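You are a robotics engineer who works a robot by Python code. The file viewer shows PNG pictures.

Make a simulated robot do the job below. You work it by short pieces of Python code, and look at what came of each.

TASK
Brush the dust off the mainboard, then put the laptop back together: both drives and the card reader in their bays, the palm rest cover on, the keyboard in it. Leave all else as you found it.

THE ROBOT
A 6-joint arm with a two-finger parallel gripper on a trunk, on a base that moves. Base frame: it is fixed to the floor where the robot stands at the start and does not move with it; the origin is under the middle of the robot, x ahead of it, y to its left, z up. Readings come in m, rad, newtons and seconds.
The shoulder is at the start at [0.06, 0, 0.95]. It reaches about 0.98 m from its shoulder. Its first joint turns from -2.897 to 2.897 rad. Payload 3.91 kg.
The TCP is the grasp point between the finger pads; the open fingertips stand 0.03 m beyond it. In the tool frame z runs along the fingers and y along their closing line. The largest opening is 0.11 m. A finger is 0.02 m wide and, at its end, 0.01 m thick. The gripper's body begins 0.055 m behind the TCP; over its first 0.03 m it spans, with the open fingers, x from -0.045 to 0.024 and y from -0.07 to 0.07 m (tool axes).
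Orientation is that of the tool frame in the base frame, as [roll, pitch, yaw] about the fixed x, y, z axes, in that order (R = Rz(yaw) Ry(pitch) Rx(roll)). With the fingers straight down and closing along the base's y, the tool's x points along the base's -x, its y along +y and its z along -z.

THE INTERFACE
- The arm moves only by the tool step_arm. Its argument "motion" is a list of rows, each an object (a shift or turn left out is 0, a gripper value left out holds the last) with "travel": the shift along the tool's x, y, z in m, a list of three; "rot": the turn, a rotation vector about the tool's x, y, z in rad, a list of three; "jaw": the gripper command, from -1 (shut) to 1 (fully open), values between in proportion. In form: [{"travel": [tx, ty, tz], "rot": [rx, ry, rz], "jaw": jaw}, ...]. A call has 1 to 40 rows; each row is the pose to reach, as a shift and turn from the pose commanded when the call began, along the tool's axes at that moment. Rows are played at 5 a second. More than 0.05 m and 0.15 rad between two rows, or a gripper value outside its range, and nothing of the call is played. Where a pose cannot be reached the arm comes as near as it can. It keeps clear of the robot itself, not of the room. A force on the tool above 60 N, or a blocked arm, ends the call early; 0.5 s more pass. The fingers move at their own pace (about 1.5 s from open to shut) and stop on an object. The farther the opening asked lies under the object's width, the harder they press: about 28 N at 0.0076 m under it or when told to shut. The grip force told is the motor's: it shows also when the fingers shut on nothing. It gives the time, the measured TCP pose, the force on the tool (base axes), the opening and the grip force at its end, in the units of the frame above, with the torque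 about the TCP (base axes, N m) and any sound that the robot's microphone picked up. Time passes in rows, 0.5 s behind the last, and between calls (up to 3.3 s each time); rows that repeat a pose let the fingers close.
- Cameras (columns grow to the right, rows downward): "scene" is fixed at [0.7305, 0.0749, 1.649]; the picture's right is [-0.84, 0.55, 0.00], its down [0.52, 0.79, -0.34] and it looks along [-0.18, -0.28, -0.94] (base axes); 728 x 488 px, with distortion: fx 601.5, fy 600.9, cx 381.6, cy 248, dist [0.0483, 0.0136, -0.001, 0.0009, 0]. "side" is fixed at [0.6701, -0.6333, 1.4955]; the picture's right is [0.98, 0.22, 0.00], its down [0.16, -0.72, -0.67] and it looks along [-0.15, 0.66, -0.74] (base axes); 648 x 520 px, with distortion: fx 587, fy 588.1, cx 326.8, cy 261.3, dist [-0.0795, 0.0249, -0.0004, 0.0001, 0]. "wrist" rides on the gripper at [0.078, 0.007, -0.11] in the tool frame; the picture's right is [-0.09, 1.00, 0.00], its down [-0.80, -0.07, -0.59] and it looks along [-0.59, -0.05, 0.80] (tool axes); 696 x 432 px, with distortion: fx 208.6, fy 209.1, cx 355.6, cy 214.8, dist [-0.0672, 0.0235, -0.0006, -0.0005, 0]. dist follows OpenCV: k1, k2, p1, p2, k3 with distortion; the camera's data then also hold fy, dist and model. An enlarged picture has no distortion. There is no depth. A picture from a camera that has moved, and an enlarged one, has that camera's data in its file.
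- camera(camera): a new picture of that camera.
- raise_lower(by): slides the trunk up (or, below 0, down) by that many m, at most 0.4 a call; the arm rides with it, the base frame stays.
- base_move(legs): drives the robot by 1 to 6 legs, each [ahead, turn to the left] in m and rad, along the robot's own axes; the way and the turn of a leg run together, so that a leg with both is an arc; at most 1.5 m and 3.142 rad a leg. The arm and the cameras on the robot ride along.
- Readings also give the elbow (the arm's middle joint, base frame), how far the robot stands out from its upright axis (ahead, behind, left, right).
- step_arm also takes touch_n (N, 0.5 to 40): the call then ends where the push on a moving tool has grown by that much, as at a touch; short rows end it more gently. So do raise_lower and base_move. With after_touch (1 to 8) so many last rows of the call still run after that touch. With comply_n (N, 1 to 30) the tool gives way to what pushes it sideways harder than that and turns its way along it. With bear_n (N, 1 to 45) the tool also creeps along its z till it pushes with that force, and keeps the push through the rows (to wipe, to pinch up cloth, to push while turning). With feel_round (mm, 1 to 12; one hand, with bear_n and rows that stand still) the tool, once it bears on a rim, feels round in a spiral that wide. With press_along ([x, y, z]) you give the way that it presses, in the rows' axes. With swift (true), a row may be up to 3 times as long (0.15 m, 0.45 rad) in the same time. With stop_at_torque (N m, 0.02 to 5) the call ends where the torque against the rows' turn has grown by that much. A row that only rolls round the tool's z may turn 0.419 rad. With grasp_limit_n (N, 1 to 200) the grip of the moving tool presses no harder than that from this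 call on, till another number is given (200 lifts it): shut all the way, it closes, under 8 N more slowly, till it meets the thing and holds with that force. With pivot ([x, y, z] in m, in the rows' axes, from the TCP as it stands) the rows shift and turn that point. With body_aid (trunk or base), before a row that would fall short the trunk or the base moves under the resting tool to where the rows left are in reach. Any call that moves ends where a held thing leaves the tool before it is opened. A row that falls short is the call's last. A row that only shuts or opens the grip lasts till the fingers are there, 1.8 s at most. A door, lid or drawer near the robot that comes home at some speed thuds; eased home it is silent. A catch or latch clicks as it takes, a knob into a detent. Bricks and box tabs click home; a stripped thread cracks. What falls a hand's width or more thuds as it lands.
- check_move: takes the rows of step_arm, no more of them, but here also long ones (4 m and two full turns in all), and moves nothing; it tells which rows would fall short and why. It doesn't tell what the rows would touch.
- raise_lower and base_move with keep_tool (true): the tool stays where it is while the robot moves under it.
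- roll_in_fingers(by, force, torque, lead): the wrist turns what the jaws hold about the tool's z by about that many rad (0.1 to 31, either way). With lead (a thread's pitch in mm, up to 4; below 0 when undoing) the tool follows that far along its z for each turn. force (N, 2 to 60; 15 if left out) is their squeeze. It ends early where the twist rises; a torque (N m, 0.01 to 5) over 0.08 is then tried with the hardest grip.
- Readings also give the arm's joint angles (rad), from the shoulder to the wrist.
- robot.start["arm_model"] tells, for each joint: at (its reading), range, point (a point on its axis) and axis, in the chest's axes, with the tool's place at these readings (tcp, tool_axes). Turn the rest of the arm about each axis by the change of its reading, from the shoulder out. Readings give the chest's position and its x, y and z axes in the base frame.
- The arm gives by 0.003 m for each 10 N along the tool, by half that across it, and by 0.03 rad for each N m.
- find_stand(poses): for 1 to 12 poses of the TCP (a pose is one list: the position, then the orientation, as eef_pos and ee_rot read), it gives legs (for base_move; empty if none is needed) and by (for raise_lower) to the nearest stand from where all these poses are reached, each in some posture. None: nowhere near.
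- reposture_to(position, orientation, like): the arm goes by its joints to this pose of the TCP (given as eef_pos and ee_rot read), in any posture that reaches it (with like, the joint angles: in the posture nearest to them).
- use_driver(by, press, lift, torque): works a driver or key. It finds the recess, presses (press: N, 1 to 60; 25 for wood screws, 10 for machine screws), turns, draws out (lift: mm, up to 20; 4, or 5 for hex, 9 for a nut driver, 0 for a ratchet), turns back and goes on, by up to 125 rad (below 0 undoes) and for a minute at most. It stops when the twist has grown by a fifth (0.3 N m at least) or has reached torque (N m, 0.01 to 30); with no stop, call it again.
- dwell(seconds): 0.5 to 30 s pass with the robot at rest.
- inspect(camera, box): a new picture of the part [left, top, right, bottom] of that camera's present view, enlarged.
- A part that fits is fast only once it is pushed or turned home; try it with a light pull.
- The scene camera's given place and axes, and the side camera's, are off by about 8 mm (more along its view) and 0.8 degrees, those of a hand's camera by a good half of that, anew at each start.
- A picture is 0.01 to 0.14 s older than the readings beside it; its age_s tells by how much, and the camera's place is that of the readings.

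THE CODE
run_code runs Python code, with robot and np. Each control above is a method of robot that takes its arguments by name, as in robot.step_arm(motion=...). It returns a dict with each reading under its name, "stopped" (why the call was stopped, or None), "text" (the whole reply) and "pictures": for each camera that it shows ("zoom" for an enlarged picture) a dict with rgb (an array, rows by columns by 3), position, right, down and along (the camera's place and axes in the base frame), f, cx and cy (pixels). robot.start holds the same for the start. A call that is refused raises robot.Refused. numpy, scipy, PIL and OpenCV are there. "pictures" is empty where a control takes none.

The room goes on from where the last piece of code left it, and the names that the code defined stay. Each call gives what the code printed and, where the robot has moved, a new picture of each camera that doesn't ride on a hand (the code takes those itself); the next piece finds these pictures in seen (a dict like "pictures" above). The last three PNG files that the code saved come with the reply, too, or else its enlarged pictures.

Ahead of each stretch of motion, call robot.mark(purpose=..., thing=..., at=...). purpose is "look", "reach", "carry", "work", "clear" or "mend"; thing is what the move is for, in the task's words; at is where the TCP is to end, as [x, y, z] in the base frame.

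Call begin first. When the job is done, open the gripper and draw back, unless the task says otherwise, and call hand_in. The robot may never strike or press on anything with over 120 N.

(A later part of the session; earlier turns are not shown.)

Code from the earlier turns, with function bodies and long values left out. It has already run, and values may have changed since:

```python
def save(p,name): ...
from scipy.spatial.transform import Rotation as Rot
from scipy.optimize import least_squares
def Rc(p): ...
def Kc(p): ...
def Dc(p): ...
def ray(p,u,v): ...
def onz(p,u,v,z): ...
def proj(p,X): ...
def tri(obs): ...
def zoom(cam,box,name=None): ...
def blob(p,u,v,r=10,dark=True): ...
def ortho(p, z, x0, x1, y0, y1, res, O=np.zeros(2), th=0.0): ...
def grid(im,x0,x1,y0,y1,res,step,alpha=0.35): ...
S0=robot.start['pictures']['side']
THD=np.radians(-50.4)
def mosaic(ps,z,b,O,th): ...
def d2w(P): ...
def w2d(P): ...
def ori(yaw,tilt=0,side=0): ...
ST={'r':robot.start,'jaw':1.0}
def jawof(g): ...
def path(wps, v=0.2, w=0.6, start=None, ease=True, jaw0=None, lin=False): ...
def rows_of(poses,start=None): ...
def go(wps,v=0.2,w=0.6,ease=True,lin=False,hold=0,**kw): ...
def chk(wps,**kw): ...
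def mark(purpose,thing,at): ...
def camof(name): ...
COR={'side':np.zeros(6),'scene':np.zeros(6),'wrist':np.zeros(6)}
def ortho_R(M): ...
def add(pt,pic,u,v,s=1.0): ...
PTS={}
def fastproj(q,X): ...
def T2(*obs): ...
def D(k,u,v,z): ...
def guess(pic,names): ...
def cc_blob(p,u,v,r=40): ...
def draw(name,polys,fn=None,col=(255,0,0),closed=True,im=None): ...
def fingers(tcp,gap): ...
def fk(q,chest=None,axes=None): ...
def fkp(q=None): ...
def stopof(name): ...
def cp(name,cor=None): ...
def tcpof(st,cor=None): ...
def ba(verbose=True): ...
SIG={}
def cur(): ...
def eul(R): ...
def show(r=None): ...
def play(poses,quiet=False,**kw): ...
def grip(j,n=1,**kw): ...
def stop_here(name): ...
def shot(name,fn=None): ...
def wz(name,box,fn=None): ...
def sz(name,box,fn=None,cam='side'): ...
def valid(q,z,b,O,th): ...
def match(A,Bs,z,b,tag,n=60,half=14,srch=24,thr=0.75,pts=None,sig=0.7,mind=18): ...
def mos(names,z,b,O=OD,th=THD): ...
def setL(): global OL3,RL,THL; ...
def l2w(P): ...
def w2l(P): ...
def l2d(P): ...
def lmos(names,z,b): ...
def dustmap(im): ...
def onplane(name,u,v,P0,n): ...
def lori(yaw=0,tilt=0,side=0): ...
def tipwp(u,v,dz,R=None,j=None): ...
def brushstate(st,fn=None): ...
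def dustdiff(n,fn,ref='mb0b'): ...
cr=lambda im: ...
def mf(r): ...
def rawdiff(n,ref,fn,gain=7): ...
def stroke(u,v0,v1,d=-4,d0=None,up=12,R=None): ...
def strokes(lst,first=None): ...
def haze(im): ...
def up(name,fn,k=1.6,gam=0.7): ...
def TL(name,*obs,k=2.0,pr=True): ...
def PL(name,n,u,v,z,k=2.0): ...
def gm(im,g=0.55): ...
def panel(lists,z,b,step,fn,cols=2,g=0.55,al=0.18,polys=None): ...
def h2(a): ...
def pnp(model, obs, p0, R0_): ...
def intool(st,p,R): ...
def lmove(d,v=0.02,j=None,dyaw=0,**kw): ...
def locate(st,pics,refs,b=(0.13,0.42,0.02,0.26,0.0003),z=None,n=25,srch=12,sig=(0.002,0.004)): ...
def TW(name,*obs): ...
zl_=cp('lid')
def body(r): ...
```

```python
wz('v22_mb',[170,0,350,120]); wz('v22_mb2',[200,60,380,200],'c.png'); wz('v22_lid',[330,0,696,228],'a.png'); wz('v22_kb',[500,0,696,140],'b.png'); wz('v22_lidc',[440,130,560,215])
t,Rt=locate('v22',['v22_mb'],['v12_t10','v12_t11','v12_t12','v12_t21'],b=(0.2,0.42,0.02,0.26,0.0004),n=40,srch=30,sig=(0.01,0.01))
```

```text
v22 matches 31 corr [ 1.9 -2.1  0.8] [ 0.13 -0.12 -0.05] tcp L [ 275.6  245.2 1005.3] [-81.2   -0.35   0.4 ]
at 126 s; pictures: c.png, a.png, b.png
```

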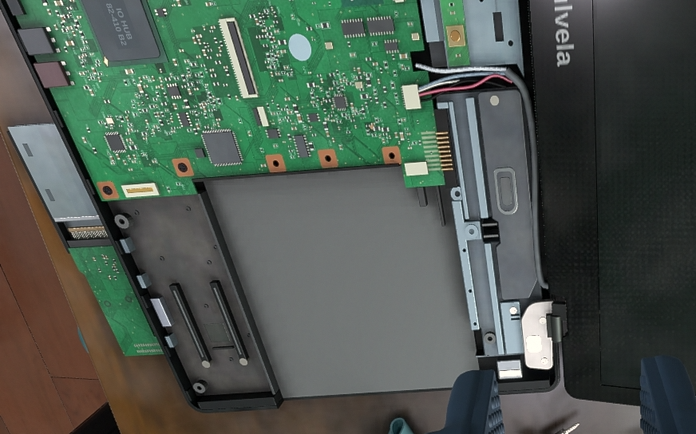

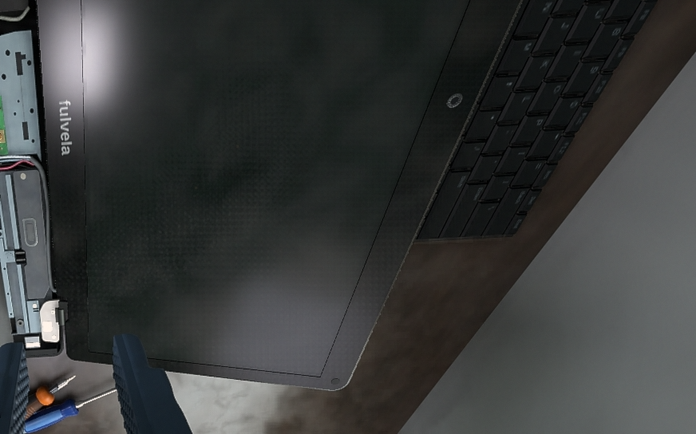

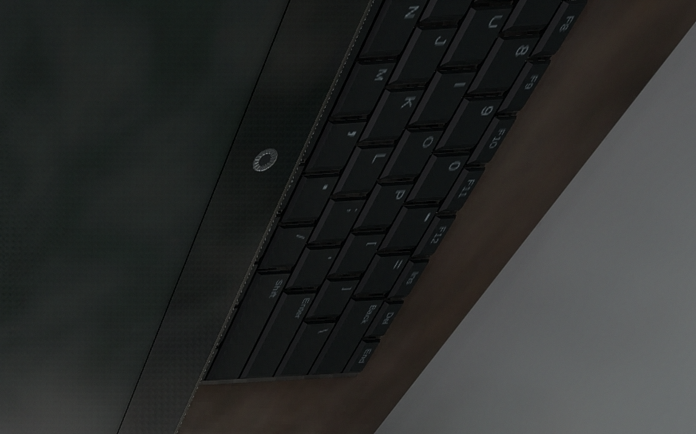

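```python
sz('si_lid2',[325,20,435,125]); up('si_lid2','a.png',1.6,0.5); up('v13_lid','b.png',1.6,0.5)
P1=TL('bumper R',('lid',560,146),('v22_lid',335,380),k=1)
P2=TL('screen RU',('lid',546,158),('v22_lid',319,377),k=1)
P3=TL('screen RL',('lid',330,330),('v22_lid',90,351),k=1)
P4=TL('webcam',('lid',400,52),('v22_lid',454.5,100.5),k=1)
P5=TL('logo',('lid',174,233),('v22_lid',66,128),k=1)
LP=np.array([P1,P2,P3,P4,P5]); LPl=w2l(LP); cf=np.polyfit(LPl[:,1],LPl[:,2],1); print(cf,np.degrees(np.arctan(cf[0])),LPl[:,2]-np.polyval(cf,LPl[:,1]))
nl=RL@np.array([0,-cf[0],1]); nl/=np.linalg.norm(nl); Pl=l2w([0,0.4,np.polyval(cf,0.4)])
for a in [(72,359),(200,376),(330,391),(345,388),(352,378),(415,240),(528,0)]: print(a,w2l(onplane('v22_lid',*a,Pl,nl)).round(4),w2d(onplane('v22_lid',*a,Pl,nl)).round(4))
```

```text
bumper R   L [371.7 456.5 866.4] D [462.4 518.7 866.4] err [1.7 1.7]
screen RU  L [370.9 445.9 861.1] D [463.1 508.1 861.1] err [0.9 0.9]
screen RL  L [369.2 264.7 791.5] D [486.4 328.4 791.5] err [1.5 1.5]
webcam     L [198.2 454.1 868.8] D [290.9 492.5 868.8] err [0.8 0.8]
logo       L [194.9 252.5 786.9] D [315.3 292.4 786.9] err [0.6 0.6]
[0.3942 0.6872] 21.516196948104827 [-0.0008 -0.0019 -0.      0.0026  0.0001]
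(72, 359) [0.3812 0.2483 0.7851] [0.5004 0.3138 0.7851]
(200, 376) [0.3823 0.3615 0.8297] [0.486  0.4261 0.8297]
(330, 391) [0.3811 0.4542 0.8663] [0.4721 0.5178 0.8663]
(345, 388) [0.3767 0.4625 0.8695] [0.4666 0.5254 0.8695]
(352, 378) [0.3672 0.464  0.8701] [0.4569 0.5255 0.8701]
(415, 240) [0.2665 0.4642 0.8702] [0.3571 0.5119 0.8702]
(528, 0) [0.1629 0.4657 0.8708] [0.2544 0.4992 0.8708]
at 126 s; pictures: a.png, b.png
```

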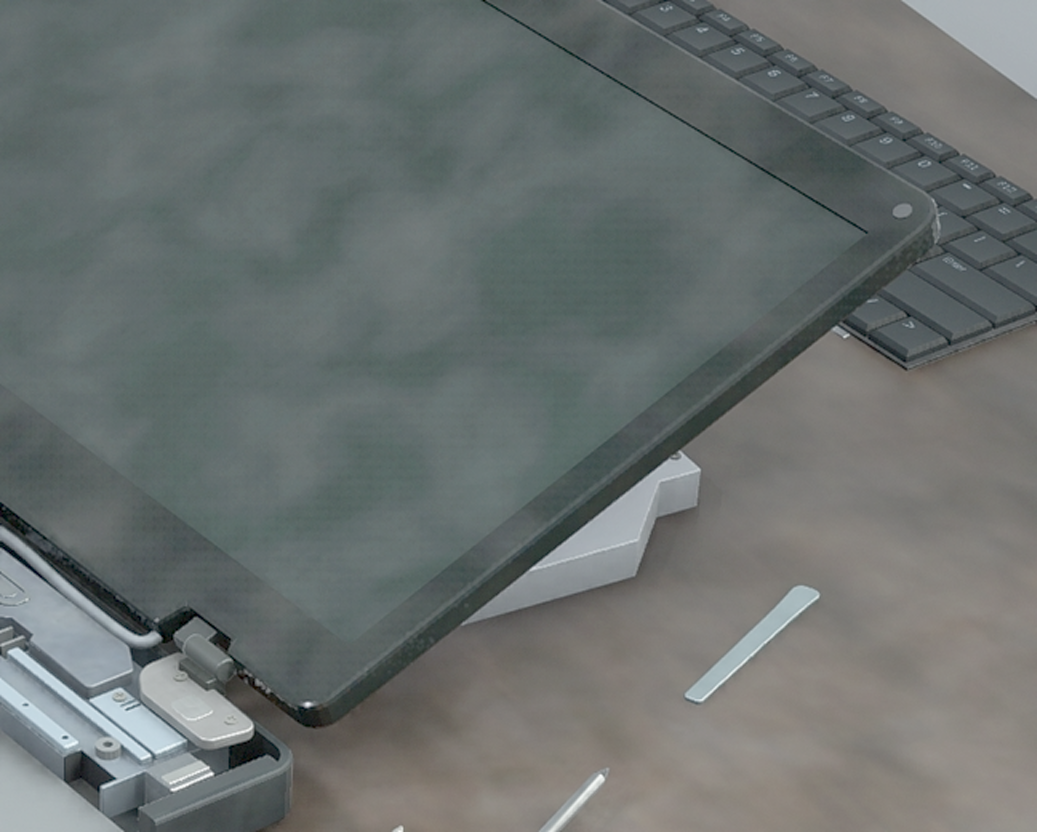

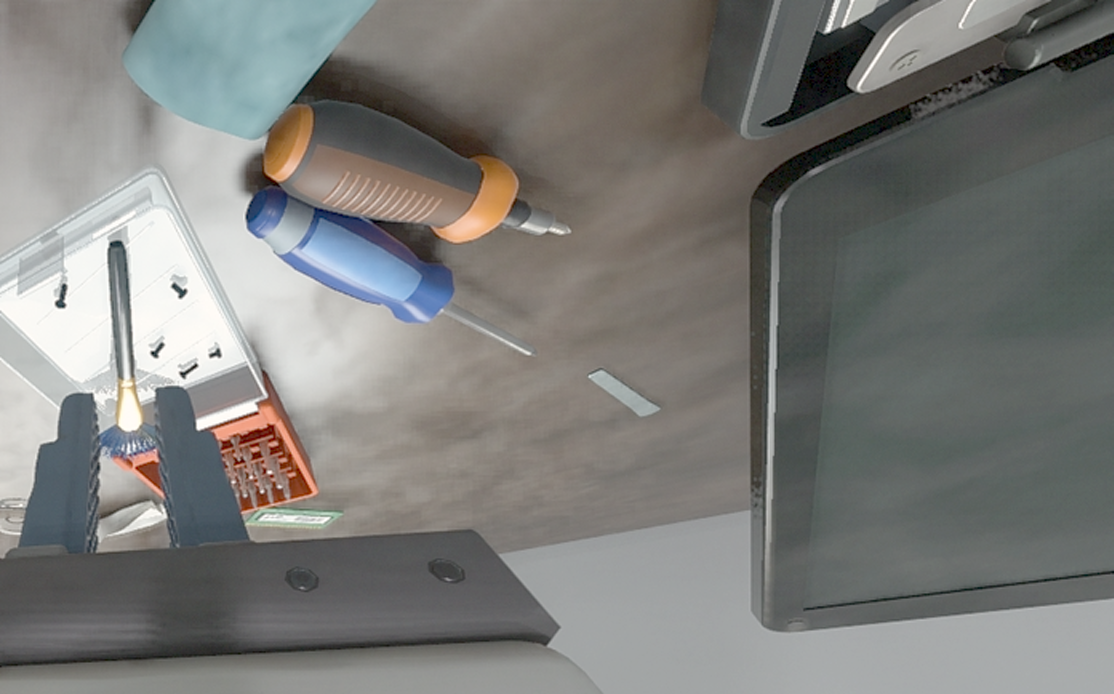

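```python
def boxpts(x0,x1,y0,y1,z0,z1,s=0.005):
    g=lambda a,b: np.linspace(a,b,max(2,int(abs(b-a)/s)+1))
    return np.array(np.meshgrid(g(x0,x1),g(y0,y1),g(z0,z1))).reshape(3,-1).T
def cylpts(r,z0,z1):
    a=np.linspace(0,2*np.pi,40,endpoint=False); return np.array([(r*np.cos(t),r*np.sin(t),z) for t in a for z in np.arange(z0,z1,0.008)])
def hand(gap):
    h={}; g=gap/2
    h['fing']=np.vstack([boxpts(-.01,.01,s*g,s*(g+.01),.008,.03) for s in(1,-1)]+[boxpts(-.011,.011,s*g,s*(g+.016),-.055,.008) for s in(1,-1)])
    h['body']=np.vstack([boxpts(-.024,.024,-.07,.07,-.11,-.055),boxpts(-.047,-.024,-.025,.025,-.11,-.055)])
    h['wrist']=np.vstack([cylpts(.044,-.15,-.11),cylpts(.055,-.26,-.15)])
    h['cam']=np.vstack([boxpts(.062,.108,-.018,.025,-.145,-.098),boxpts(.04,.07,-.01,.015,-.15,-.125)])
    return h
al=np.arctan(cf[0]); RLID=RL@Rot.from_euler('x',al).as_matrix(); OLID=l2w([0,0.243,np.polyval(cf,0.243)])
def boxdist(P,O,R,lo,hi):
    q=(P-O)@R; d=np.maximum(np.array(lo)-q,q-np.array(hi)); return np.where((d<0).all(1),d.max(1),np.linalg.norm(np.maximum(d,0),axis=1))
def clear(p,R,gap):
    out={}
    for k,P in hand(gap).items():
        W=P@R.T+p; out[k]=(round(1000*boxdist(W,OLID,RLID,(0.002,0,-0.009),(0.383,0.24,0.001)).min(),1),round(1000*(W[:,2].min()-0.7512),1))
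    return out
TIPC=np.array([-0.009,0,0.029])
for yaw in(100,110,120):
    for phi in(28,33,38):
        R=ori(yaw,90-phi); p=d2w([0.424,0.451,0.7639])-R@TIPC; print(yaw,phi,clear(p,R,0.016))
for tl in(0,-5,-10):
    for db in (0.06,0.07,0.08):
        print('tab',tl,db,clear(d2w([0.3655+0.02,0.490+db,0.7532])-ori(0,tl)@[0,0,0.03],ori(0,tl),0.11))
```

```text
100 28 {'fing': (np.float64(23.1), np.float64(-4.5)), 'body': (np.float64(-2.4), np.float64(23.0)), 'wrist': (np.float64(56.1), np.float64(34.9)), 'cam': (np.float64(106.2), np.float64(-31.0))}
100 33 {'fing': (np.float64(16.6), np.float64(-3.8)), 'body': (np.float64(-4.7), np.float64(30.8)), 'wrist': (np.float64(49.6), np.float64(48.3)), 'cam': (np.float64(99.8), np.float64(-16.3))}
100 38 {'fing': (np.float64(9.9), np.float64(-2.9)), 'body': (np.float64(-5.0), np.float64(38.4)), 'wrist': (np.float64(43.8), np.float64(61.4)), 'cam': (np.float64(93.4), np.float64(-1.3))}
110 28 {'fing': (np.float64(28.4), np.float64(-4.5)), 'body': (np.float64(-1.5), np.float64(23.0)), 'wrist': (np.float64(50.2), np.float64(34.9)), 'cam': (np.float64(108.6), np.float64(-31.0))}
110 33 {'fing': (np.float64(21.7), np.float64(-3.8)), 'body': (np.float64(-4.4), np.float64(30.8)), 'wrist': (np.float64(42.4), np.float64(48.3)), 'cam': (np.float64(100.0), np.float64(-16.3))}
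110 38 {'fing': (np.float64(14.9), np.float64(-2.9)), 'body': (np.float64(-4.7), np.float64(38.4)), 'wrist': (np.float64(35.4), np.float64(61.4)), 'cam': (np.float64(91.6), np.float64(-1.3))}
120 28 {'fing': (np.float64(32.8), np.float64(-4.5)), 'body': (np.float64(-0.8), np.float64(23.0)), 'wrist': (np.float64(40.4), np.float64(34.9)), 'cam': (np.float64(105.5), np.float64(-31.0))}
120 33 {'fing': (np.float64(26.0), np.float64(-3.8)), 'body': (np.float64(-4.8), np.float64(30.8)), 'wrist': (np.float64(32.4), np.float64(48.3)), 'cam': (np.float64(95.7), np.float64(-16.3))}
120 38 {'fing': (np.float64(18.9), np.float64(-2.9)), 'body': (np.float64(-5.0), np.float64(38.4)), 'wrist': (np.float64(24.4), np.float64(61.4)), 'cam': (np.float64(86.0), np.float64(-1.3))}
tab 0 0.06 {'fing': (np.float64(25.6), np.float64(2.0)), 'body': (np.float64(-2.6), np.float64(87.0)), 'wrist': (np.float64(29.2), np.float64(150.0)), 'cam': (np.float64(18.1), np.float64(130.0))}
tab 0 0.07 {'fing': (np.float64(30.2), np.float64(2.0)), 'body': (np.float64(5.0), np.float64(87.0)), 'wrist': (np.float64(29.2), np.float64(150.0)), 'cam': (np.float64(14.4), np.float64(130.0))}
tab 0 0.08 {'fing': (np.float64(36.9), np.float64(2.0)), 'body': (np.float64(14.9), np.float64(87.0)), 'wrist': (np.float64(30.3), np.float64(150.0)), 'cam': (np.float64(10.8), np.float64(130.0))}
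tab -5 0.06 {'fing': (np.float64(28.2), np.float64(1.1)), 'body': (np.float64(5.0), np.float64(82.6)), 'wrist': (np.float64(32.3), np.float64(145.6)), 'cam': (np.float64(18.5), np.float64(134.9))}
tab -5 0.07 {'fing': (np.float64(34.6), np.float64(1.1)), 'body': (np.float64(14.4), np.float64(82.6)), 'wrist': (np.float64(34.3), np.float64(145.6)), 'cam': (np.float64(14.9), np.float64(134.9))}
tab -5 0.08 {'fing': (np.float64(42.3), np.float64(1.1)), 'body': (np.float64(24.2), np.float64(82.6)), 'wrist': (np.float64(38.6), np.float64(145.6)), 'cam': (np.float64(14.1), np.float64(134.9))}
tab -10 0.06 {'fing': (np.float64(32.8), np.float64(0.3)), 'body': (np.float64(13.6), np.float64(77.5)), 'wrist': (np.float64(37.3), np.float64(140.1)), 'cam': (np.float64(18.3), np.float64(138.8))}
tab -10 0.07 {'fing': (np.float64(40.3), np.float64(0.3)), 'body': (np.float64(23.5), np.float64(77.5)), 'wrist': (np.float64(42.1), np.float64(140.1)), 'cam': (np.float64(18.1), np.float64(138.8))}
tab -10 0.08 {'fing': (np.float64(48.6), np.float64(0.3)), 'body': (np.float64(33.1), np.float64(77.5)), 'wrist': (np.float64(48.5), np.float64(140.1)), 'cam': (np.float64(19.9), np.float64(138.8))}
at 126 s; pictures: none, as the robot has not moved
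```

```python
def clear(p,R,gap):
    out={}
    for k,P in hand(gap).items():
        W=P@R.T+p; out[k]=(float(round(1000*boxdist(W,OLID,RLID,(0.002,0,-0.009),(0.383,0.24,0.001)).min(),1)),float(round(1000*(W[:,2].min()-0.7512),1)))
    return out
for yaw in(-85,-75,-65):
    for phi in(22,26,30,35):
        R=ori(yaw,phi-90); p=d2w([0.427,0.448,0.7639])-R@TIPC; print(yaw,phi,clear(p,R,0.016))
# arm solver for clearance checks
def ik(p,R,q0):
    q=np.array(q0,float); idx=[0,1,3,4,5,6]
    def f(x):
        qq=q.copy(); qq[idx]=x; pp,RR=fk(qq); return np.r_[pp[-1]-p,0.2*Rot.from_matrix(ortho_R(RR)@R.T).as_rotvec()]
    s_=least_squares(f,q[idx]); q[idx]=s_.x; return q,np.abs(s_.fun).max()
def simq(wps,**kw):
    q=ST['r']['joint angles']; Q=[]
    for p,R,j in path(wps,**kw)[1::2]+[path(wps,**kw)[-1]]:
        q,e=ik(p,R,q); Q.append(np.r_[q,e])
    return np.array(Q)
print('bottle',D('lid',0,0,0.75)*0, w2d(onz(dict(S0),526,168,0.7512)))
```

```text
-85 22 {'fing': (10.9, 11.4), 'body': (7.3, 8.9), 'wrist': (64.6, 35.3), 'cam': (43.9, 115.8)}
-85 26 {'fing': (6.4, 11.4), 'body': (3.4, 15.4), 'wrist': (59.9, 45.7), 'cam': (41.4, 124.3)}
-85 30 {'fing': (1.0, 11.3), 'body': (-0.7, 21.8), 'wrist': (55.4, 55.9), 'cam': (40.4, 132.1)}
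-85 35 {'fing': (-3.9, 11.3), 'body': (-4.1, 29.8), 'wrist': (50.2, 68.3), 'cam': (41.6, 141.2)}
-75 22 {'fing': (16.0, 11.4), 'body': (11.2, 8.9), 'wrist': (59.2, 35.3), 'cam': (36.6, 115.8)}
-75 26 {'fing': (11.0, 11.4), 'body': (5.5, 15.4), 'wrist': (53.3, 45.7), 'cam': (34.2, 124.3)}
-75 30 {'fing': (6.3, 11.3), 'body': (0.1, 21.8), 'wrist': (47.8, 55.9), 'cam': (34.0, 132.1)}
-75 35 {'fing': (-0.4, 11.3), 'body': (-4.5, 29.8), 'wrist': (41.7, 68.3), 'cam': (36.9, 141.2)}
-65 22 {'fing': (20.2, 11.4), 'body': (13.0, 8.9), 'wrist': (50.6, 35.3), 'cam': (27.4, 115.8)}
-65 26 {'fing': (15.3, 11.4), 'body': (6.8, 15.4), 'wrist': (44.0, 45.7), 'cam': (25.8, 124.3)}
-65 30 {'fing': (10.5, 11.3), 'body': (0.6, 21.8), 'wrist': (37.6, 55.9), 'cam': (27.4, 132.1)}
-65 35 {'fing': (3.6, 11.3), 'body': (-4.9, 29.8), 'wrist': (30.6, 68.3), 'cam': (33.1, 141.2)}
bottle [-0.  0.  0.] [0.7928 0.5421 0.7512]
at 126 s; pictures: none, as the robot has not moved
```

```python
RDG=ori(-68,-65); CT=np.array([0.432,0.447,0.7639])
def dragwp(d,j=None): return (w2d(d2w(CT+np.array(d))-RDG@TIPC),RDG,j)
for d in [(0,0,0),(0,0,0.004),(0.02,0.075,0),(0.01,0.04,0),(0.075,0.03,0.02),(0.04,0.016,0.008),(0.06,0.09,0.02)]:
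    w=dragwp(d); print(d,clear(d2w(w[0]),RDG,0.012))
wp=[((0.53,0.40,0.95),ori(-74,-28),jawof(0.024)),((0.56,0.48,0.85),ori(-69,-56),jawof(0.012)),dragwp((0.085,0.035,0.022))]
Q=simq(wp+[dragwp((0,0,0)),dragwp((0.02,0.075,0))]); print(Q.round(2))
for p,R,j in path(wp)[1::2]: print(w2d(p).round(3),clear(p,R,0.036))
chk(wp+[dragwp((0,0,0)),dragwp((0.02,0.075,0))])
```

```text
(0, 0, 0) {'fing': (16.9, 11.4), 'body': (11.6, 13.8), 'wrist': (53.4, 43.1), 'cam': (32.6, 122.2)}
(0, 0, 0.004) {'fing': (13.4, 15.4), 'body': (9.4, 17.8), 'wrist': (53.8, 47.1), 'cam': (35.1, 126.2)}
(0.02, 0.075, 0) {'fing': (51.7, 11.4), 'body': (51.2, 13.8), 'wrist': (88.9, 43.1), 'cam': (61.7, 122.2)}
(0.01, 0.04, 0) {'fing': (35.2, 11.4), 'body': (32.2, 13.8), 'wrist': (69.1, 43.1), 'cam': (41.5, 122.2)}
(0.075, 0.03, 0.02) {'fing': (36.6, 31.4), 'body': (74.9, 33.8), 'wrist': (132.6, 63.1), 'cam': (107.5, 142.2)}
(0.04, 0.016, 0.008) {'fing': (27.5, 19.4), 'body': (44.0, 21.8), 'wrist': (95.4, 51.1), 'cam': (71.0, 130.2)}
(0.06, 0.09, 0.02) {'fing': (53.9, 31.4), 'body': (83.4, 33.8), 'wrist': (133.7, 63.1), 'cam': (108.9, 142.2)}
[[0.07 0.41 0.   2.02 0.12 0.68 1.9  0.  ]
 [0.32 0.46 0.   2.04 0.45 0.66 1.34 0.  ]
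 [0.51 0.6  0.   1.94 0.69 0.79 0.92 0.  ]
 [0.62 0.8  0.   1.76 0.82 0.99 0.69 0.  ]
 [0.69 1.04 0.   1.53 0.9  1.21 0.58 0.  ]
 [0.69 1.29 0.   1.28 1.   1.41 0.53 0.  ]
 [0.56 1.3  0.   1.36 1.12 1.31 0.48 0.  ]
 [0.56 1.35 0.   1.22 1.1  1.35 0.57 0.  ]
 [0.59 1.43 0.   1.   1.06 1.43 0.67 0.  ]
 [0.59 1.43 0.   1.   1.06 1.43 0.67 0.  ]]
[0.424 0.314 0.999] {'fing': (155.2, 217.2), 'body': (217.1, 298.8), 'wrist': (286.7, 361.8), 'cam': (281.4, 350.9)}
[0.489 0.358 0.979] {'fing': (122.8, 195.8), 'body': (180.0, 267.1), 'wrist': (249.7, 328.6), 'cam': (257.7, 338.8)}
[0.53 0.4  0.95] {'fing': (89.0, 167.6), 'body': (150.1, 225.3), 'wrist': (218.8, 282.4), 'cam': (223.2, 314.5)}
[0.55  0.442 0.91 ] {'fing': (57.7, 129.7), 'body': (119.7, 169.7), 'wrist': (188.0, 219.4), 'cam': (184.4, 273.6)}
[0.56  0.476 0.859] {'fing': (43.7, 81.8), 'body': (101.6, 101.9), 'wrist': (168.7, 141.5), 'cam': (152.4, 213.5)}
[0.542 0.489 0.813] {'fing': (43.4, 39.3), 'body': (87.7, 43.8), 'wrist': (146.9, 74.3), 'cam': (122.6, 152.8)}
every row is in reach
at 126 s; pictures: scene, side
```

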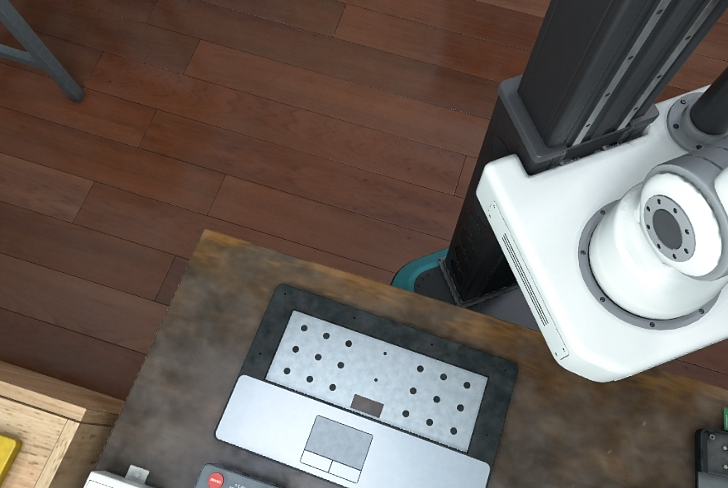

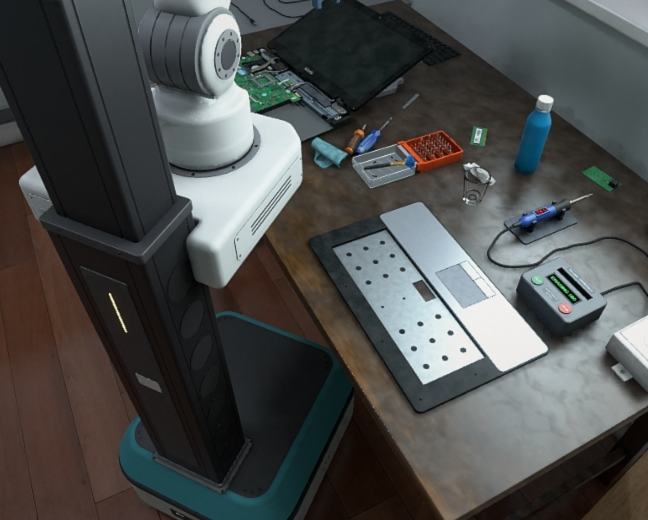

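```python
BOT=np.array([0.795,0.548])
wp=[((0.50,0.39,0.955),ori(-74,-22),jawof(0.024)),((0.535,0.45,0.87),ori(-69,-46),jawof(0.012)),dragwp((0.055,0.012,0.016))]
for p,R,j in path(wp):
    w=w2d(p-0.205*R[:,2]); print(w2d(p).round(3),{k:v[0] for k,v in clear(p,R,0.036).items()},'wrist-bottle',round(np.linalg.norm(w[:2]-BOT),3),round(w[2],3))
mark('reach','optical drive',dragwp((0,0,0))[0])
go(wp,v=[0.16,0.14,0.08])
shot('v23','a.png'); wz('v23_a',[230,60,490,240],'b.png'); sz('si_23',[340,30,480,142],'c.png')
```

```text
[0.401 0.302 1.003] {'fing': 162.6, 'body': 226.0, 'wrist': 294.8, 'cam': 285.1} wrist-bottle 0.461 1.208
[0.421 0.317 0.998] {'fing': 152.5, 'body': 214.5, 'wrist': 284.1, 'cam': 278.6} wrist-bottle 0.424 1.202
[0.451 0.342 0.987] {'fing': 134.8, 'body': 194.1, 'wrist': 263.6, 'cam': 265.8} wrist-bottle 0.368 1.189
[0.478 0.365 0.973] {'fing': 114.6, 'body': 170.8, 'wrist': 240.4, 'cam': 249.4} wrist-bottle 0.314 1.171
[0.497 0.387 0.958] {'fing': 93.6, 'body': 150.0, 'wrist': 219.7, 'cam': 230.9} wrist-bottle 0.267 1.149
[0.512 0.406 0.939] {'fing': 71.6, 'body': 129.3, 'wrist': 198.8, 'cam': 208.4} wrist-bottle 0.224 1.121
[0.524 0.425 0.916] {'fing': 49.6, 'body': 110.0, 'wrist': 178.4, 'cam': 183.5} wrist-bottle 0.184 1.086
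[0.532 0.44  0.891] {'fing': 32.3, 'body': 92.8, 'wrist': 161.2, 'cam': 160.4} wrist-bottle 0.151 1.047
[0.535 0.451 0.866] {'fing': 18.1, 'body': 77.7, 'wrist': 147.0, 'cam': 140.6} wrist-bottle 0.128 1.006
[0.53  0.459 0.842] {'fing': 13.2, 'body': 64.7, 'wrist': 133.6, 'cam': 121.5} wrist-bottle 0.115 0.964
[0.52  0.465 0.82 ] {'fing': 15.9, 'body': 56.3, 'wrist': 120.8, 'cam': 103.1} wrist-bottle 0.112 0.923
[0.511 0.467 0.805] {'fing': 19.8, 'body': 52.2, 'wrist': 113.0, 'cam': 91.8} wrist-bottle 0.114 0.896
[0.508 0.467 0.8  ] {'fing': 22.6, 'body': 51.7, 'wrist': 110.6, 'cam': 88.1} wrist-bottle 0.115 0.887
t 129.8 cmd [0.5078 0.4674 0.8003] [-68. -65.   0.] | fk [0.5073 0.4674 0.8   ] [-68.2 -65.1  -0.2] | read [0.5083 0.467  0.7997] 
   F [-0.8 -0.  -0.4] T [-0.01 -0.03 -0.05] gap 0.0123 grip 0.0 q [0.639, 1.271, 0.0, 1.367, 1.058, 1.353, 0.483] stop: None []
at 130 s; pictures: scene, side, a.png, b.png, c.png
```

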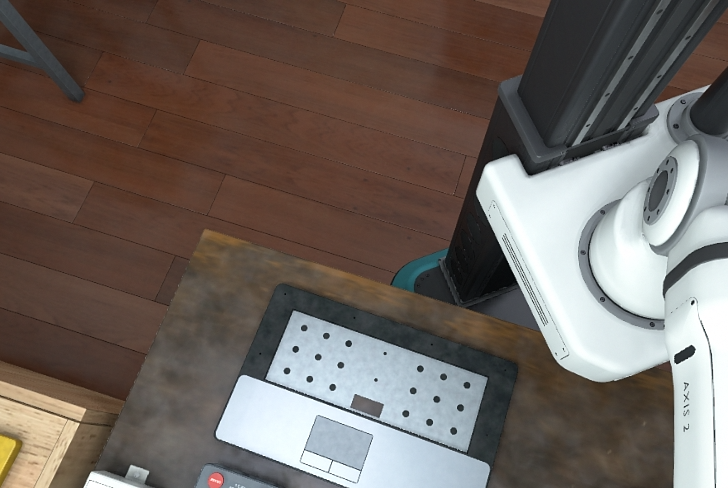

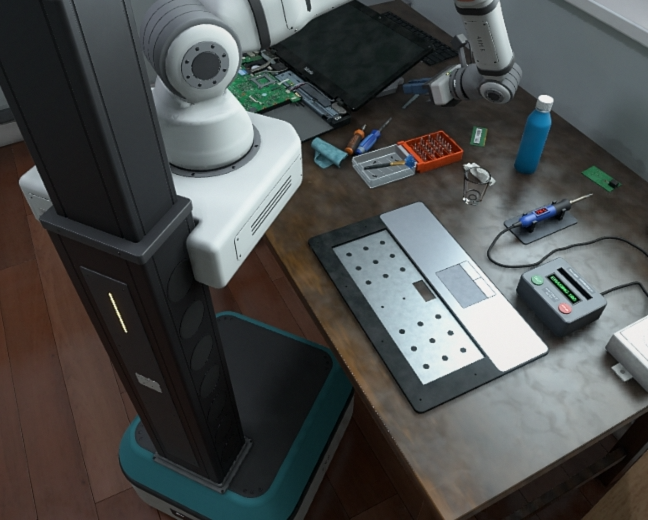

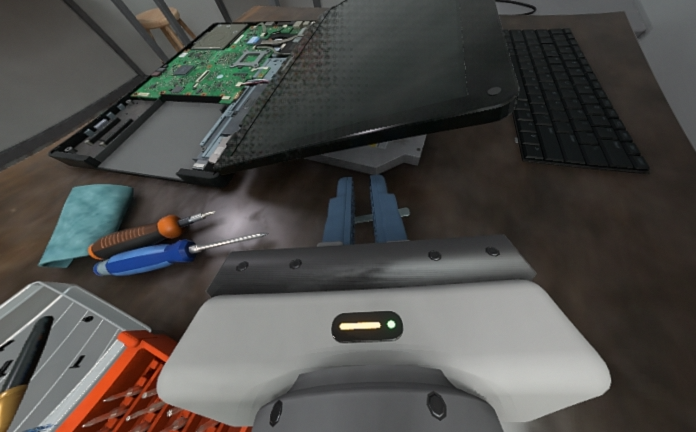

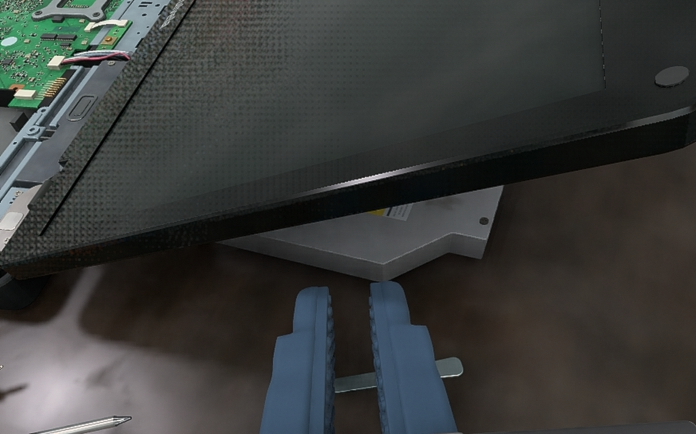

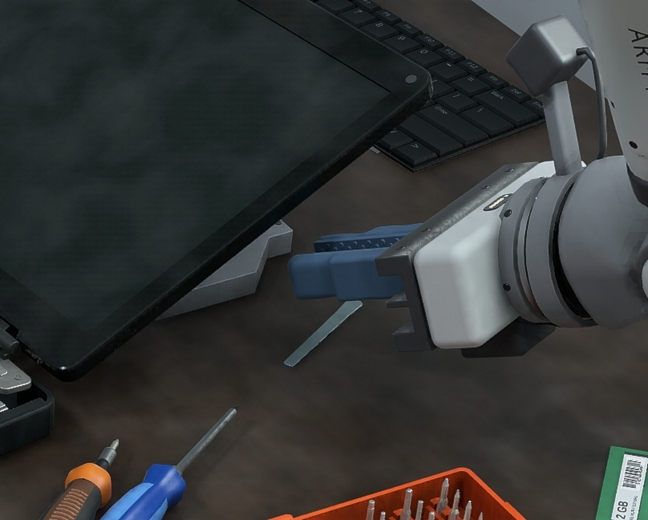

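```python
wz('v23_o',[300,115,440,200],'a.png'); wz('v23_kb',[470,10,690,190]); wz('v23_lap',[40,10,310,190],'c.png'); up('v23_kb','b.png',2,0.5); wz('v23_kb2',[490,100,670,190])
add('sdB','v23_a',131,418,1); add('sdB','si_23',237,408,1.2)
add('oddScr','v23_a',484,221,0.8); add('oddScr','si_odd3',362,166,1.0)
add('oddN','v23_a',383,265,1); add('oddN','si_odd3',332,231,1); add('oddT','v23_a',486,239,1); add('oddT','si_odd3',381,178,1)
add('bumpR','v23_a',672,76,1); add('bumpR','si_23',411,79,1); add('bumpR','v22_lid',335,380,1)
SIG['@v23']=(0.003,0.004); ba(False); print((COR['@v23'][:3]*1000).round(1),np.degrees(COR['@v23'][3:]).round(2))
t,Rt=tcpof('v23'); print(w2d(t),w2d(cur()[0]))
for n in('oddScr','oddN','oddT','bumpR','sdB'): print(n,w2d(PTS[n]),w2l(PTS[n]))
```

```text
[ 1.3 -0.9  0.9] [-0.07 -0.01 -0.06]
[0.5088 0.4678 0.8008] [0.5078 0.4674 0.8003]
oddScr [0.4072 0.4913 0.7647] [0.3132 0.4369 0.7647]
oddN [0.4414 0.4561 0.7634] [0.3423 0.3973 0.7634]
oddT [0.4166 0.4943 0.7636] [0.3229 0.4386 0.7636]
bumpR [0.4638 0.5208 0.8628] [0.3733 0.4584 0.8628]
sdB [0.5368 0.3866 0.761 ] [0.4272 0.3153 0.761 ]
at 130 s; pictures: a.png, c.png, b.png
```

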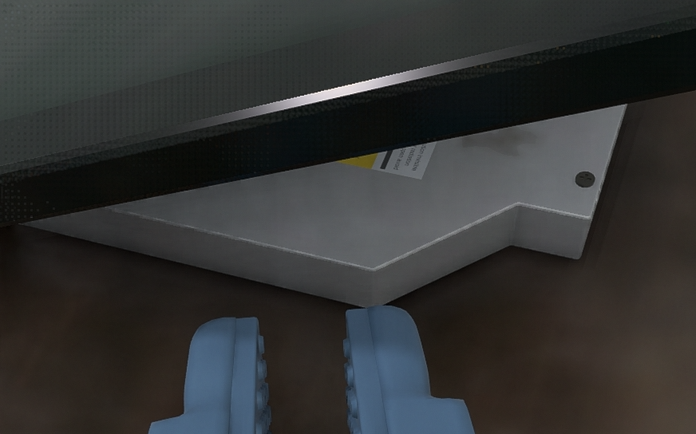

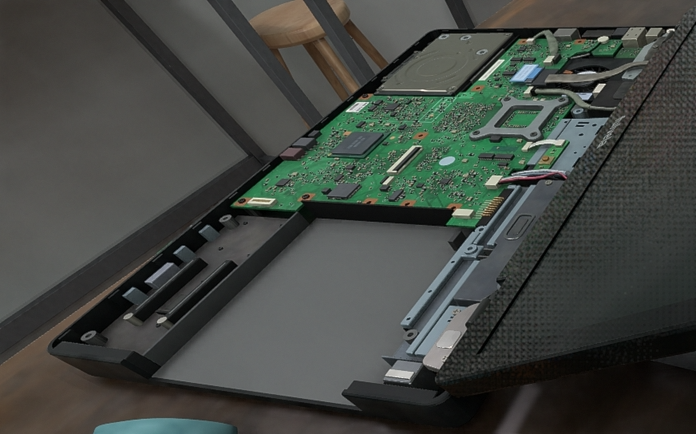

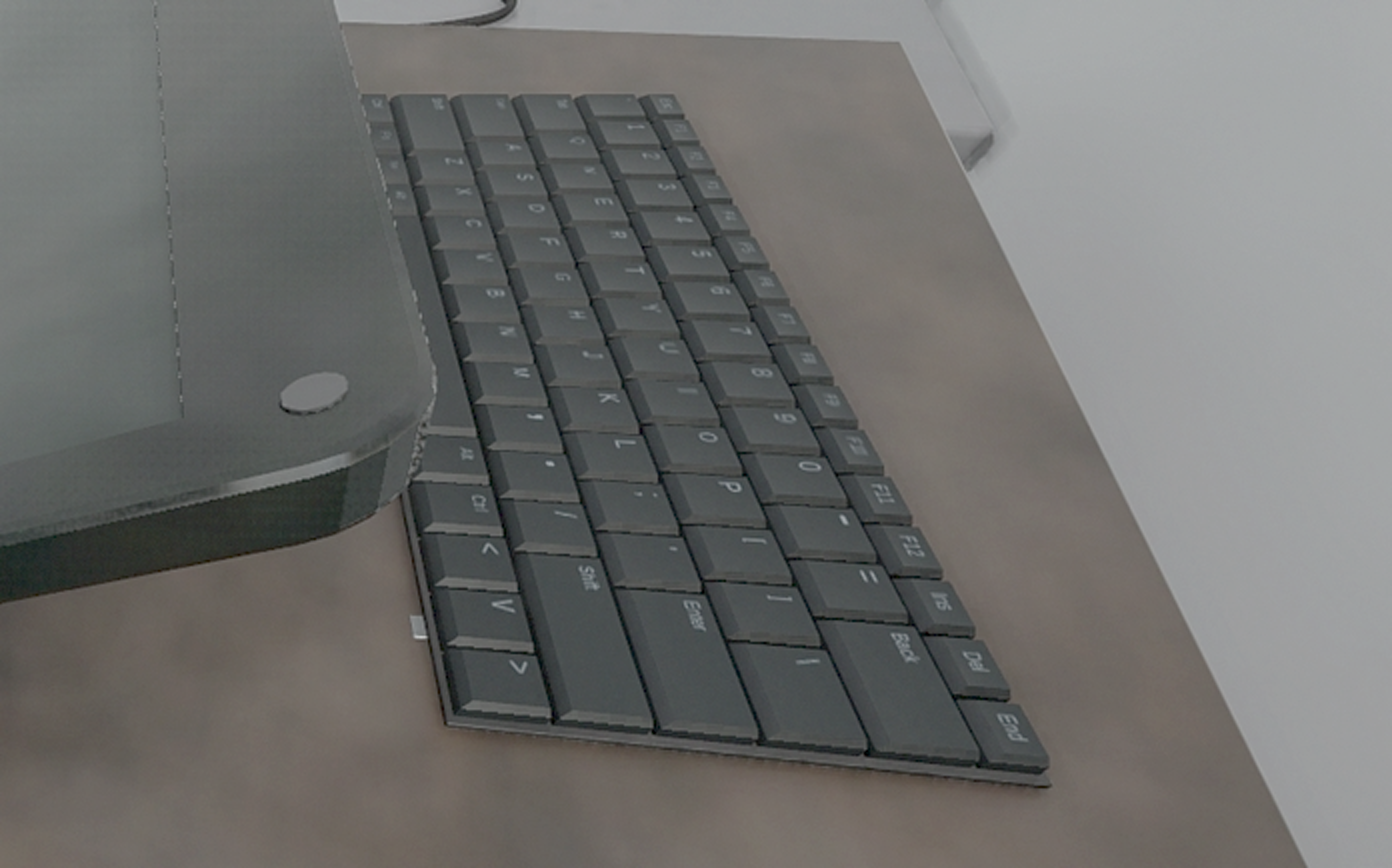

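```python
for a in [(0,226),(348,158),(696,90)]:
    X=w2l(onplane('v23_o',*a,l2w([0.383,0,0]),RL[:,0])); print(X,'model underside',np.polyval(cf,X[1])-0.009/np.cos(al))
for a in [(0,147),(348,81),(696,12)]:
    X=w2l(onplane('v23_o',*a,l2w([0.381,0,0]),RL[:,0])); print(X,'model top',np.polyval(cf,X[1]))
for n,a in [('FR',(446,727)),('RR',(1051,787)),('front',(402,495)),('tab',(414,638)),('RL key',(677,95))]: PL(n,'v23_kb',*a,0.7522 if n!='RL key' else 0.756)
PL('deskRL','v23_kb',900,42,0.7512); PL('deskR','v23_kb',1306,865,0.7512)
for n,a in [('s0',(336,380)),('s1',(463,367))]: PL(n,'v23_a',*a,0.7515,k=1)
```

```text
[0.383  0.3473 0.8118] model underside 0.814444479904005
[0.383  0.4005 0.8312] model underside 0.8354465340274906
[0.383  0.4383 0.845 ] model underside 0.8503518842583423
[0.381  0.3513 0.8257] model top 0.8257035268767173
[0.381  0.4003 0.841 ] model top 0.8450474350568639
[0.381  0.4362 0.8526] model top 0.8591887322225065
FR         L [300.9 545.4 752.2] D [380.1 597.1 752.2]
RR         L [302.4 653.2 752.2] D [366.8 704.1 752.2]
front      L [221.5 547.3 752.2] D [301.1 588.  752.2]
tab        L [273.7 542.8 752.2] D [353.5 590.8 752.2]
RL key     L [  7.9 656.7 756. ] D [ 74.6 667.1 756. ]
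deskRL     L [-45.  740.3 751.2] D [ 10.7 742.6 751.2]
deskR      L [315.4 688.6 751.2] D [374.7 740.9 751.2]
s0         L [393.8 386.8 751.5] D [493.9 452.8 751.5]
s1         L [379.7 435.6 751.5] D [473.2 499.1 751.5]
at 130 s; pictures: none, as the robot has not moved
```

```python
off=np.array([-0.0008,-0.0004,-0.0005])
r=go([dragwp(off+[0.02,0.005,0.006]),dragwp(off+[0.0,0.0,0.003])],v=0.025,touch_n=3)
if not r['stopped']:
    mark('work','optical drive',dragwp((0.02,0.075,0))[0])
    r=go([dragwp(off+[0,0,-0.004])],v=0.006,ease=False,touch_n=7)
shot('v24','a.png'); sz('si_24',[340,30,480,142],'b.png')
```

```text
t 133.2 cmd [0.452  0.455  0.7868] [-68. -65.  -0.] | fk [0.4516 0.4546 0.787 ] [-68.1 -65.2  -0.1] | read [0.4523 0.4549 0.7867] 
   F [ 1.5 -0.4  1. ] T [ 0.02 -0.03 -0.01] gap 0.0123 grip 0.1 q [0.545, 1.288, 0.0, 1.381, 1.143, 1.3, 0.475] stop: None []
t 135.1 cmd [0.4517 0.4551 0.7846] [-68.  -65.5   0. ] | fk [0.4517 0.4551 0.7846] [-68.  -65.5   0. ] | read [0.4528 0.4554 0.7844] 
   F [ 0.5 -1.1  2.1] T [-0.04  0.02 -0.02] gap 0.0123 grip 0.1 q [0.546, 1.297, 0.0, 1.372, 1.145, 1.306, 0.473] stop: stopped in row 6: the force on the tool changed by as much as was asked; the commanded pose now lies on the row's line, as far along as the tool got ["stopped in row 6: the force on the tool changed by as much as was asked; the commanded pose now lies on the row's line, as far along as the tool got"]
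at 135 s; pictures: scene, side, a.png, b.png
```

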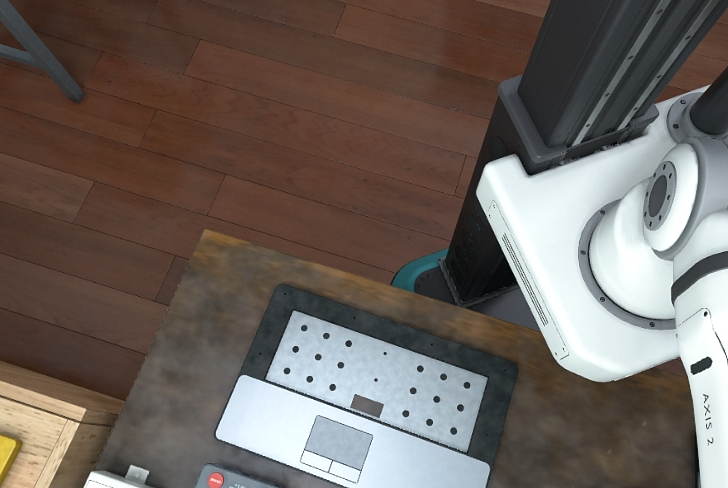

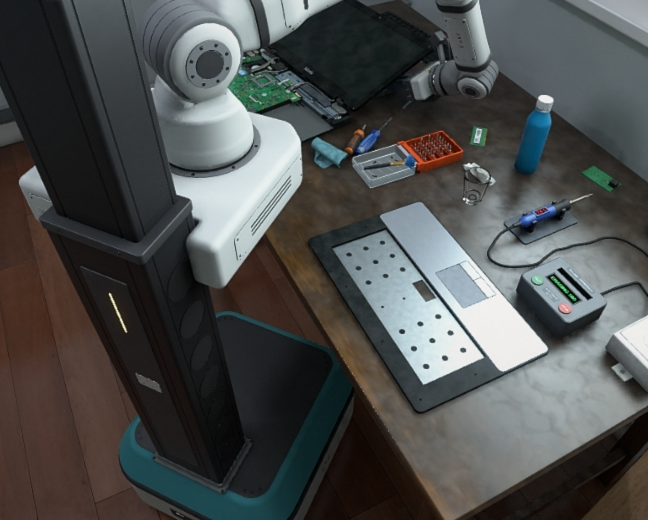

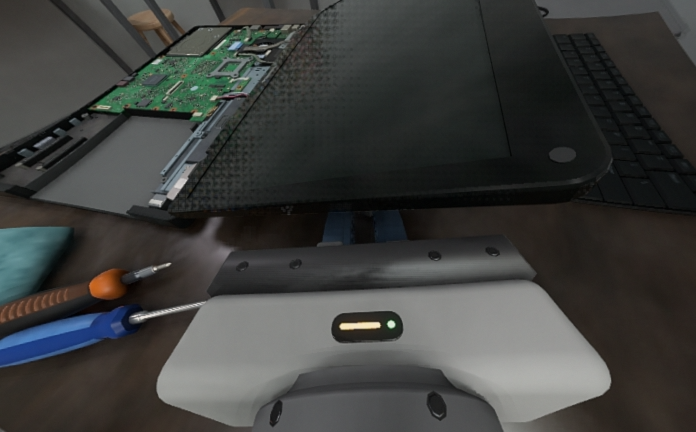

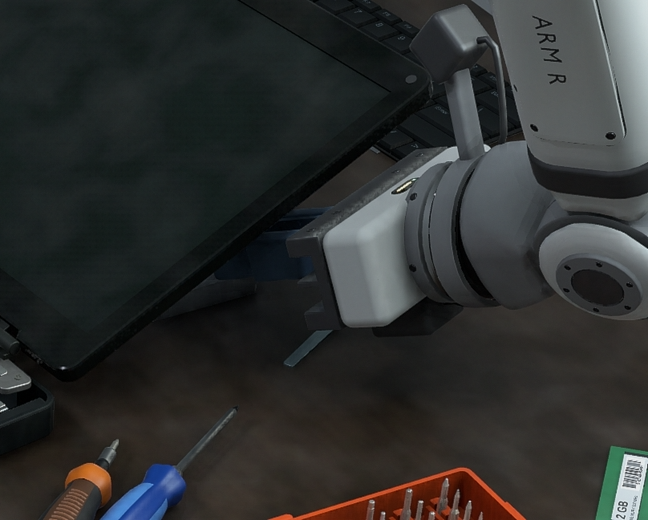

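```python
p,R=cur(); pd=w2d(p); DR0=pd.copy()
r=go([(pd+[0,0,-0.001],R,None),(pd+[0.008,0.028,-0.001],R,None)],v=[0.003,0.025],bear_n=7,press_along=[float(x) for x in R.T@np.array([0,0,-1.])])
shot('v25'); wz('v25_o',[250,120,490,250],'a.png'); sz('si_25',[340,30,480,142],'b.png')
```

```text
t 137.5 cmd [0.4604 0.482  0.7802] [-68.3 -65.   -0.4] | fk [0.4604 0.482  0.7802] [-68.3 -65.   -0.4] | read [0.4629 0.484  0.781 ] 
   F [-0.3  0.1 -0.6] T [ 0.   -0.01 -0.05] gap 0.0123 grip 0.0 q [0.564, 1.344, 0.0, 1.25, 1.107, 1.339, 0.543] stop: None []
at 137 s; pictures: scene, side, a.png, b.png
```

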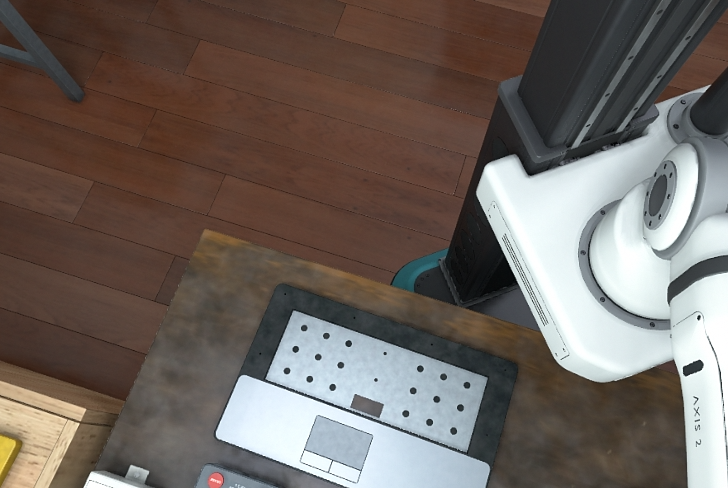

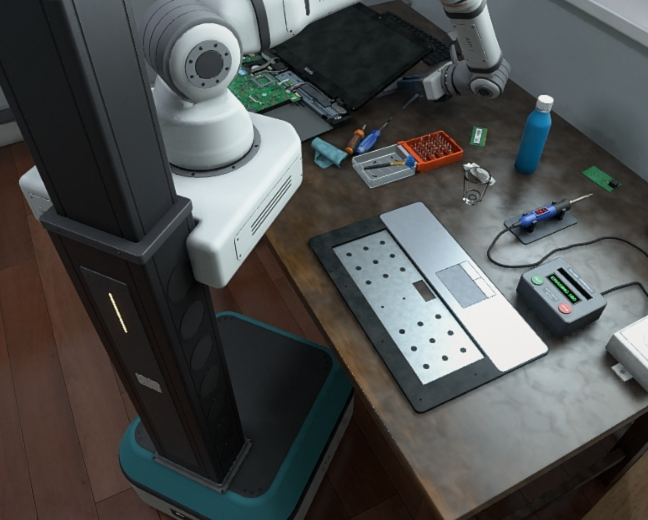

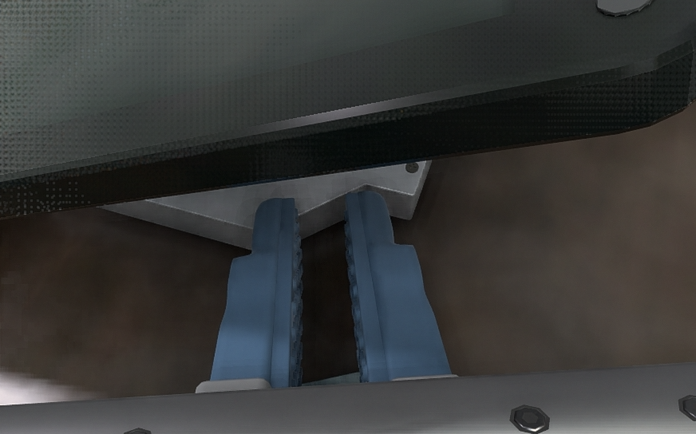

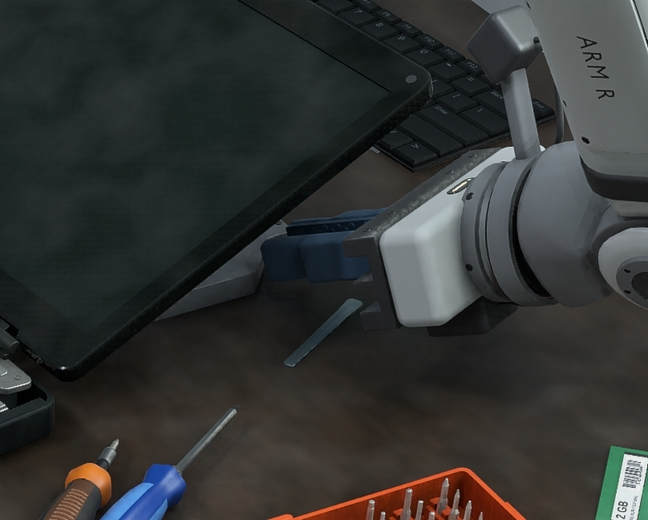

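```python
rawdiff('si_25','si_23','a.png',3)
cf=np.array([0.367,0.8623-0.367*0.4584]); al=np.arctan(cf[0]); RLID=RL@Rot.from_euler('x',al).as_matrix(); OLID=l2w([0,0.243,np.polyval(cf,0.243)])
def clear(p,R,gap):
    out={}
    for k,P in hand(gap).items():
        W=P@R.T+p; out[k]=(float(round(1000*boxdist(W,OLID,RLID,(0.002,0,-0.0095),(0.383,0.240,0.0005)).min(),1)),float(round(1000*(W[:,2].min()-0.7512),1)))
    return out
for a in [(591,219),(627,105),(519,203),(373,269),(110,208)]: PL('odd','v23_o',*a,0.7637,k=1)
ch=np.array(ST['r']['chest position']); A_=np.array(ST['r']['chest axes'])
def ikat(p,R,q0,fwd,up_):
    sh=A_[0]*fwd+np.array([0,0,up_]); return ik(p-sh,R,q0)
for th in(36,40,44):
    R=ori(0,-th); p=d2w([0.365,0.4945,0.7528])-R@TIPC; print(th,clear(p,R,0.11),'wrist',w2d(p-0.205*R[:,2]))
    for fwd,up_ in[(0.09,0),(0.13,0),(0.13,0.06)]:
        q,e=ikat(p,R,[0,1,0,1.2,0,1.4,0.4],fwd,up_); print('   ',fwd,up_,q.round(2),round(e,4))
up('v23','b.png',2,0.6)
```

```text
odd        L [323.1 438.9 763.7] D [416.7 494.6 763.7]
odd        L [289.  444.3 763.7] D [382.2 495.4 763.7]
odd        L [320.6 424.2 763.7] D [416.2 479.8 763.7]
odd        L [342.1 397.3 763.7] D [441.3 456.1 763.7]
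odd        L [333.1 338.7 763.7] D [440.4 396.8 763.7]
36 {'fing': (22.1, 0.2), 'body': (0.2, 47.2), 'wrist': (39.5, 100.0), 'cam': (30.9, 146.1)} wrist [0.365  0.6248 0.9474]
    0.09 0 [0.25 1.29 0.   1.08 0.25 1.37 0.29] 0.0
    0.13 0 [0.27 1.2  0.   1.28 0.25 1.25 0.25] 0.0
    0.13 0.06 [0.27 1.33 0.   1.19 0.25 1.21 0.24] 0.0
40 {'fing': (26.3, 0.2), 'body': (6.7, 41.5), 'wrist': (43.8, 91.7), 'cam': (29.4, 144.5)} wrist [0.365  0.638  0.9378]
    0.09 0 [0.26 1.34 0.   0.99 0.26 1.47 0.3 ] 0.0
    0.13 0 [0.27 1.25 0.   1.21 0.26 1.35 0.25] 0.0
    0.13 0.06 [0.27 1.38 0.   1.11 0.26 1.32 0.24] 0.0
44 {'fing': (30.9, 0.2), 'body': (13.7, 35.6), 'wrist': (49.0, 83.0), 'cam': (29.6, 142.3)} wrist [0.365  0.6506 0.9274]
    0.09 0 [0.26 1.4  0.   0.89 0.28 1.58 0.3 ] 0.0
    0.13 0 [0.28 1.29 0.   1.13 0.27 1.45 0.25] 0.0
    0.13 0.06 [0.28 1.43 0.   1.02 0.27 1.42 0.25] 0.0
at 137 s; pictures: a.png, b.png
```

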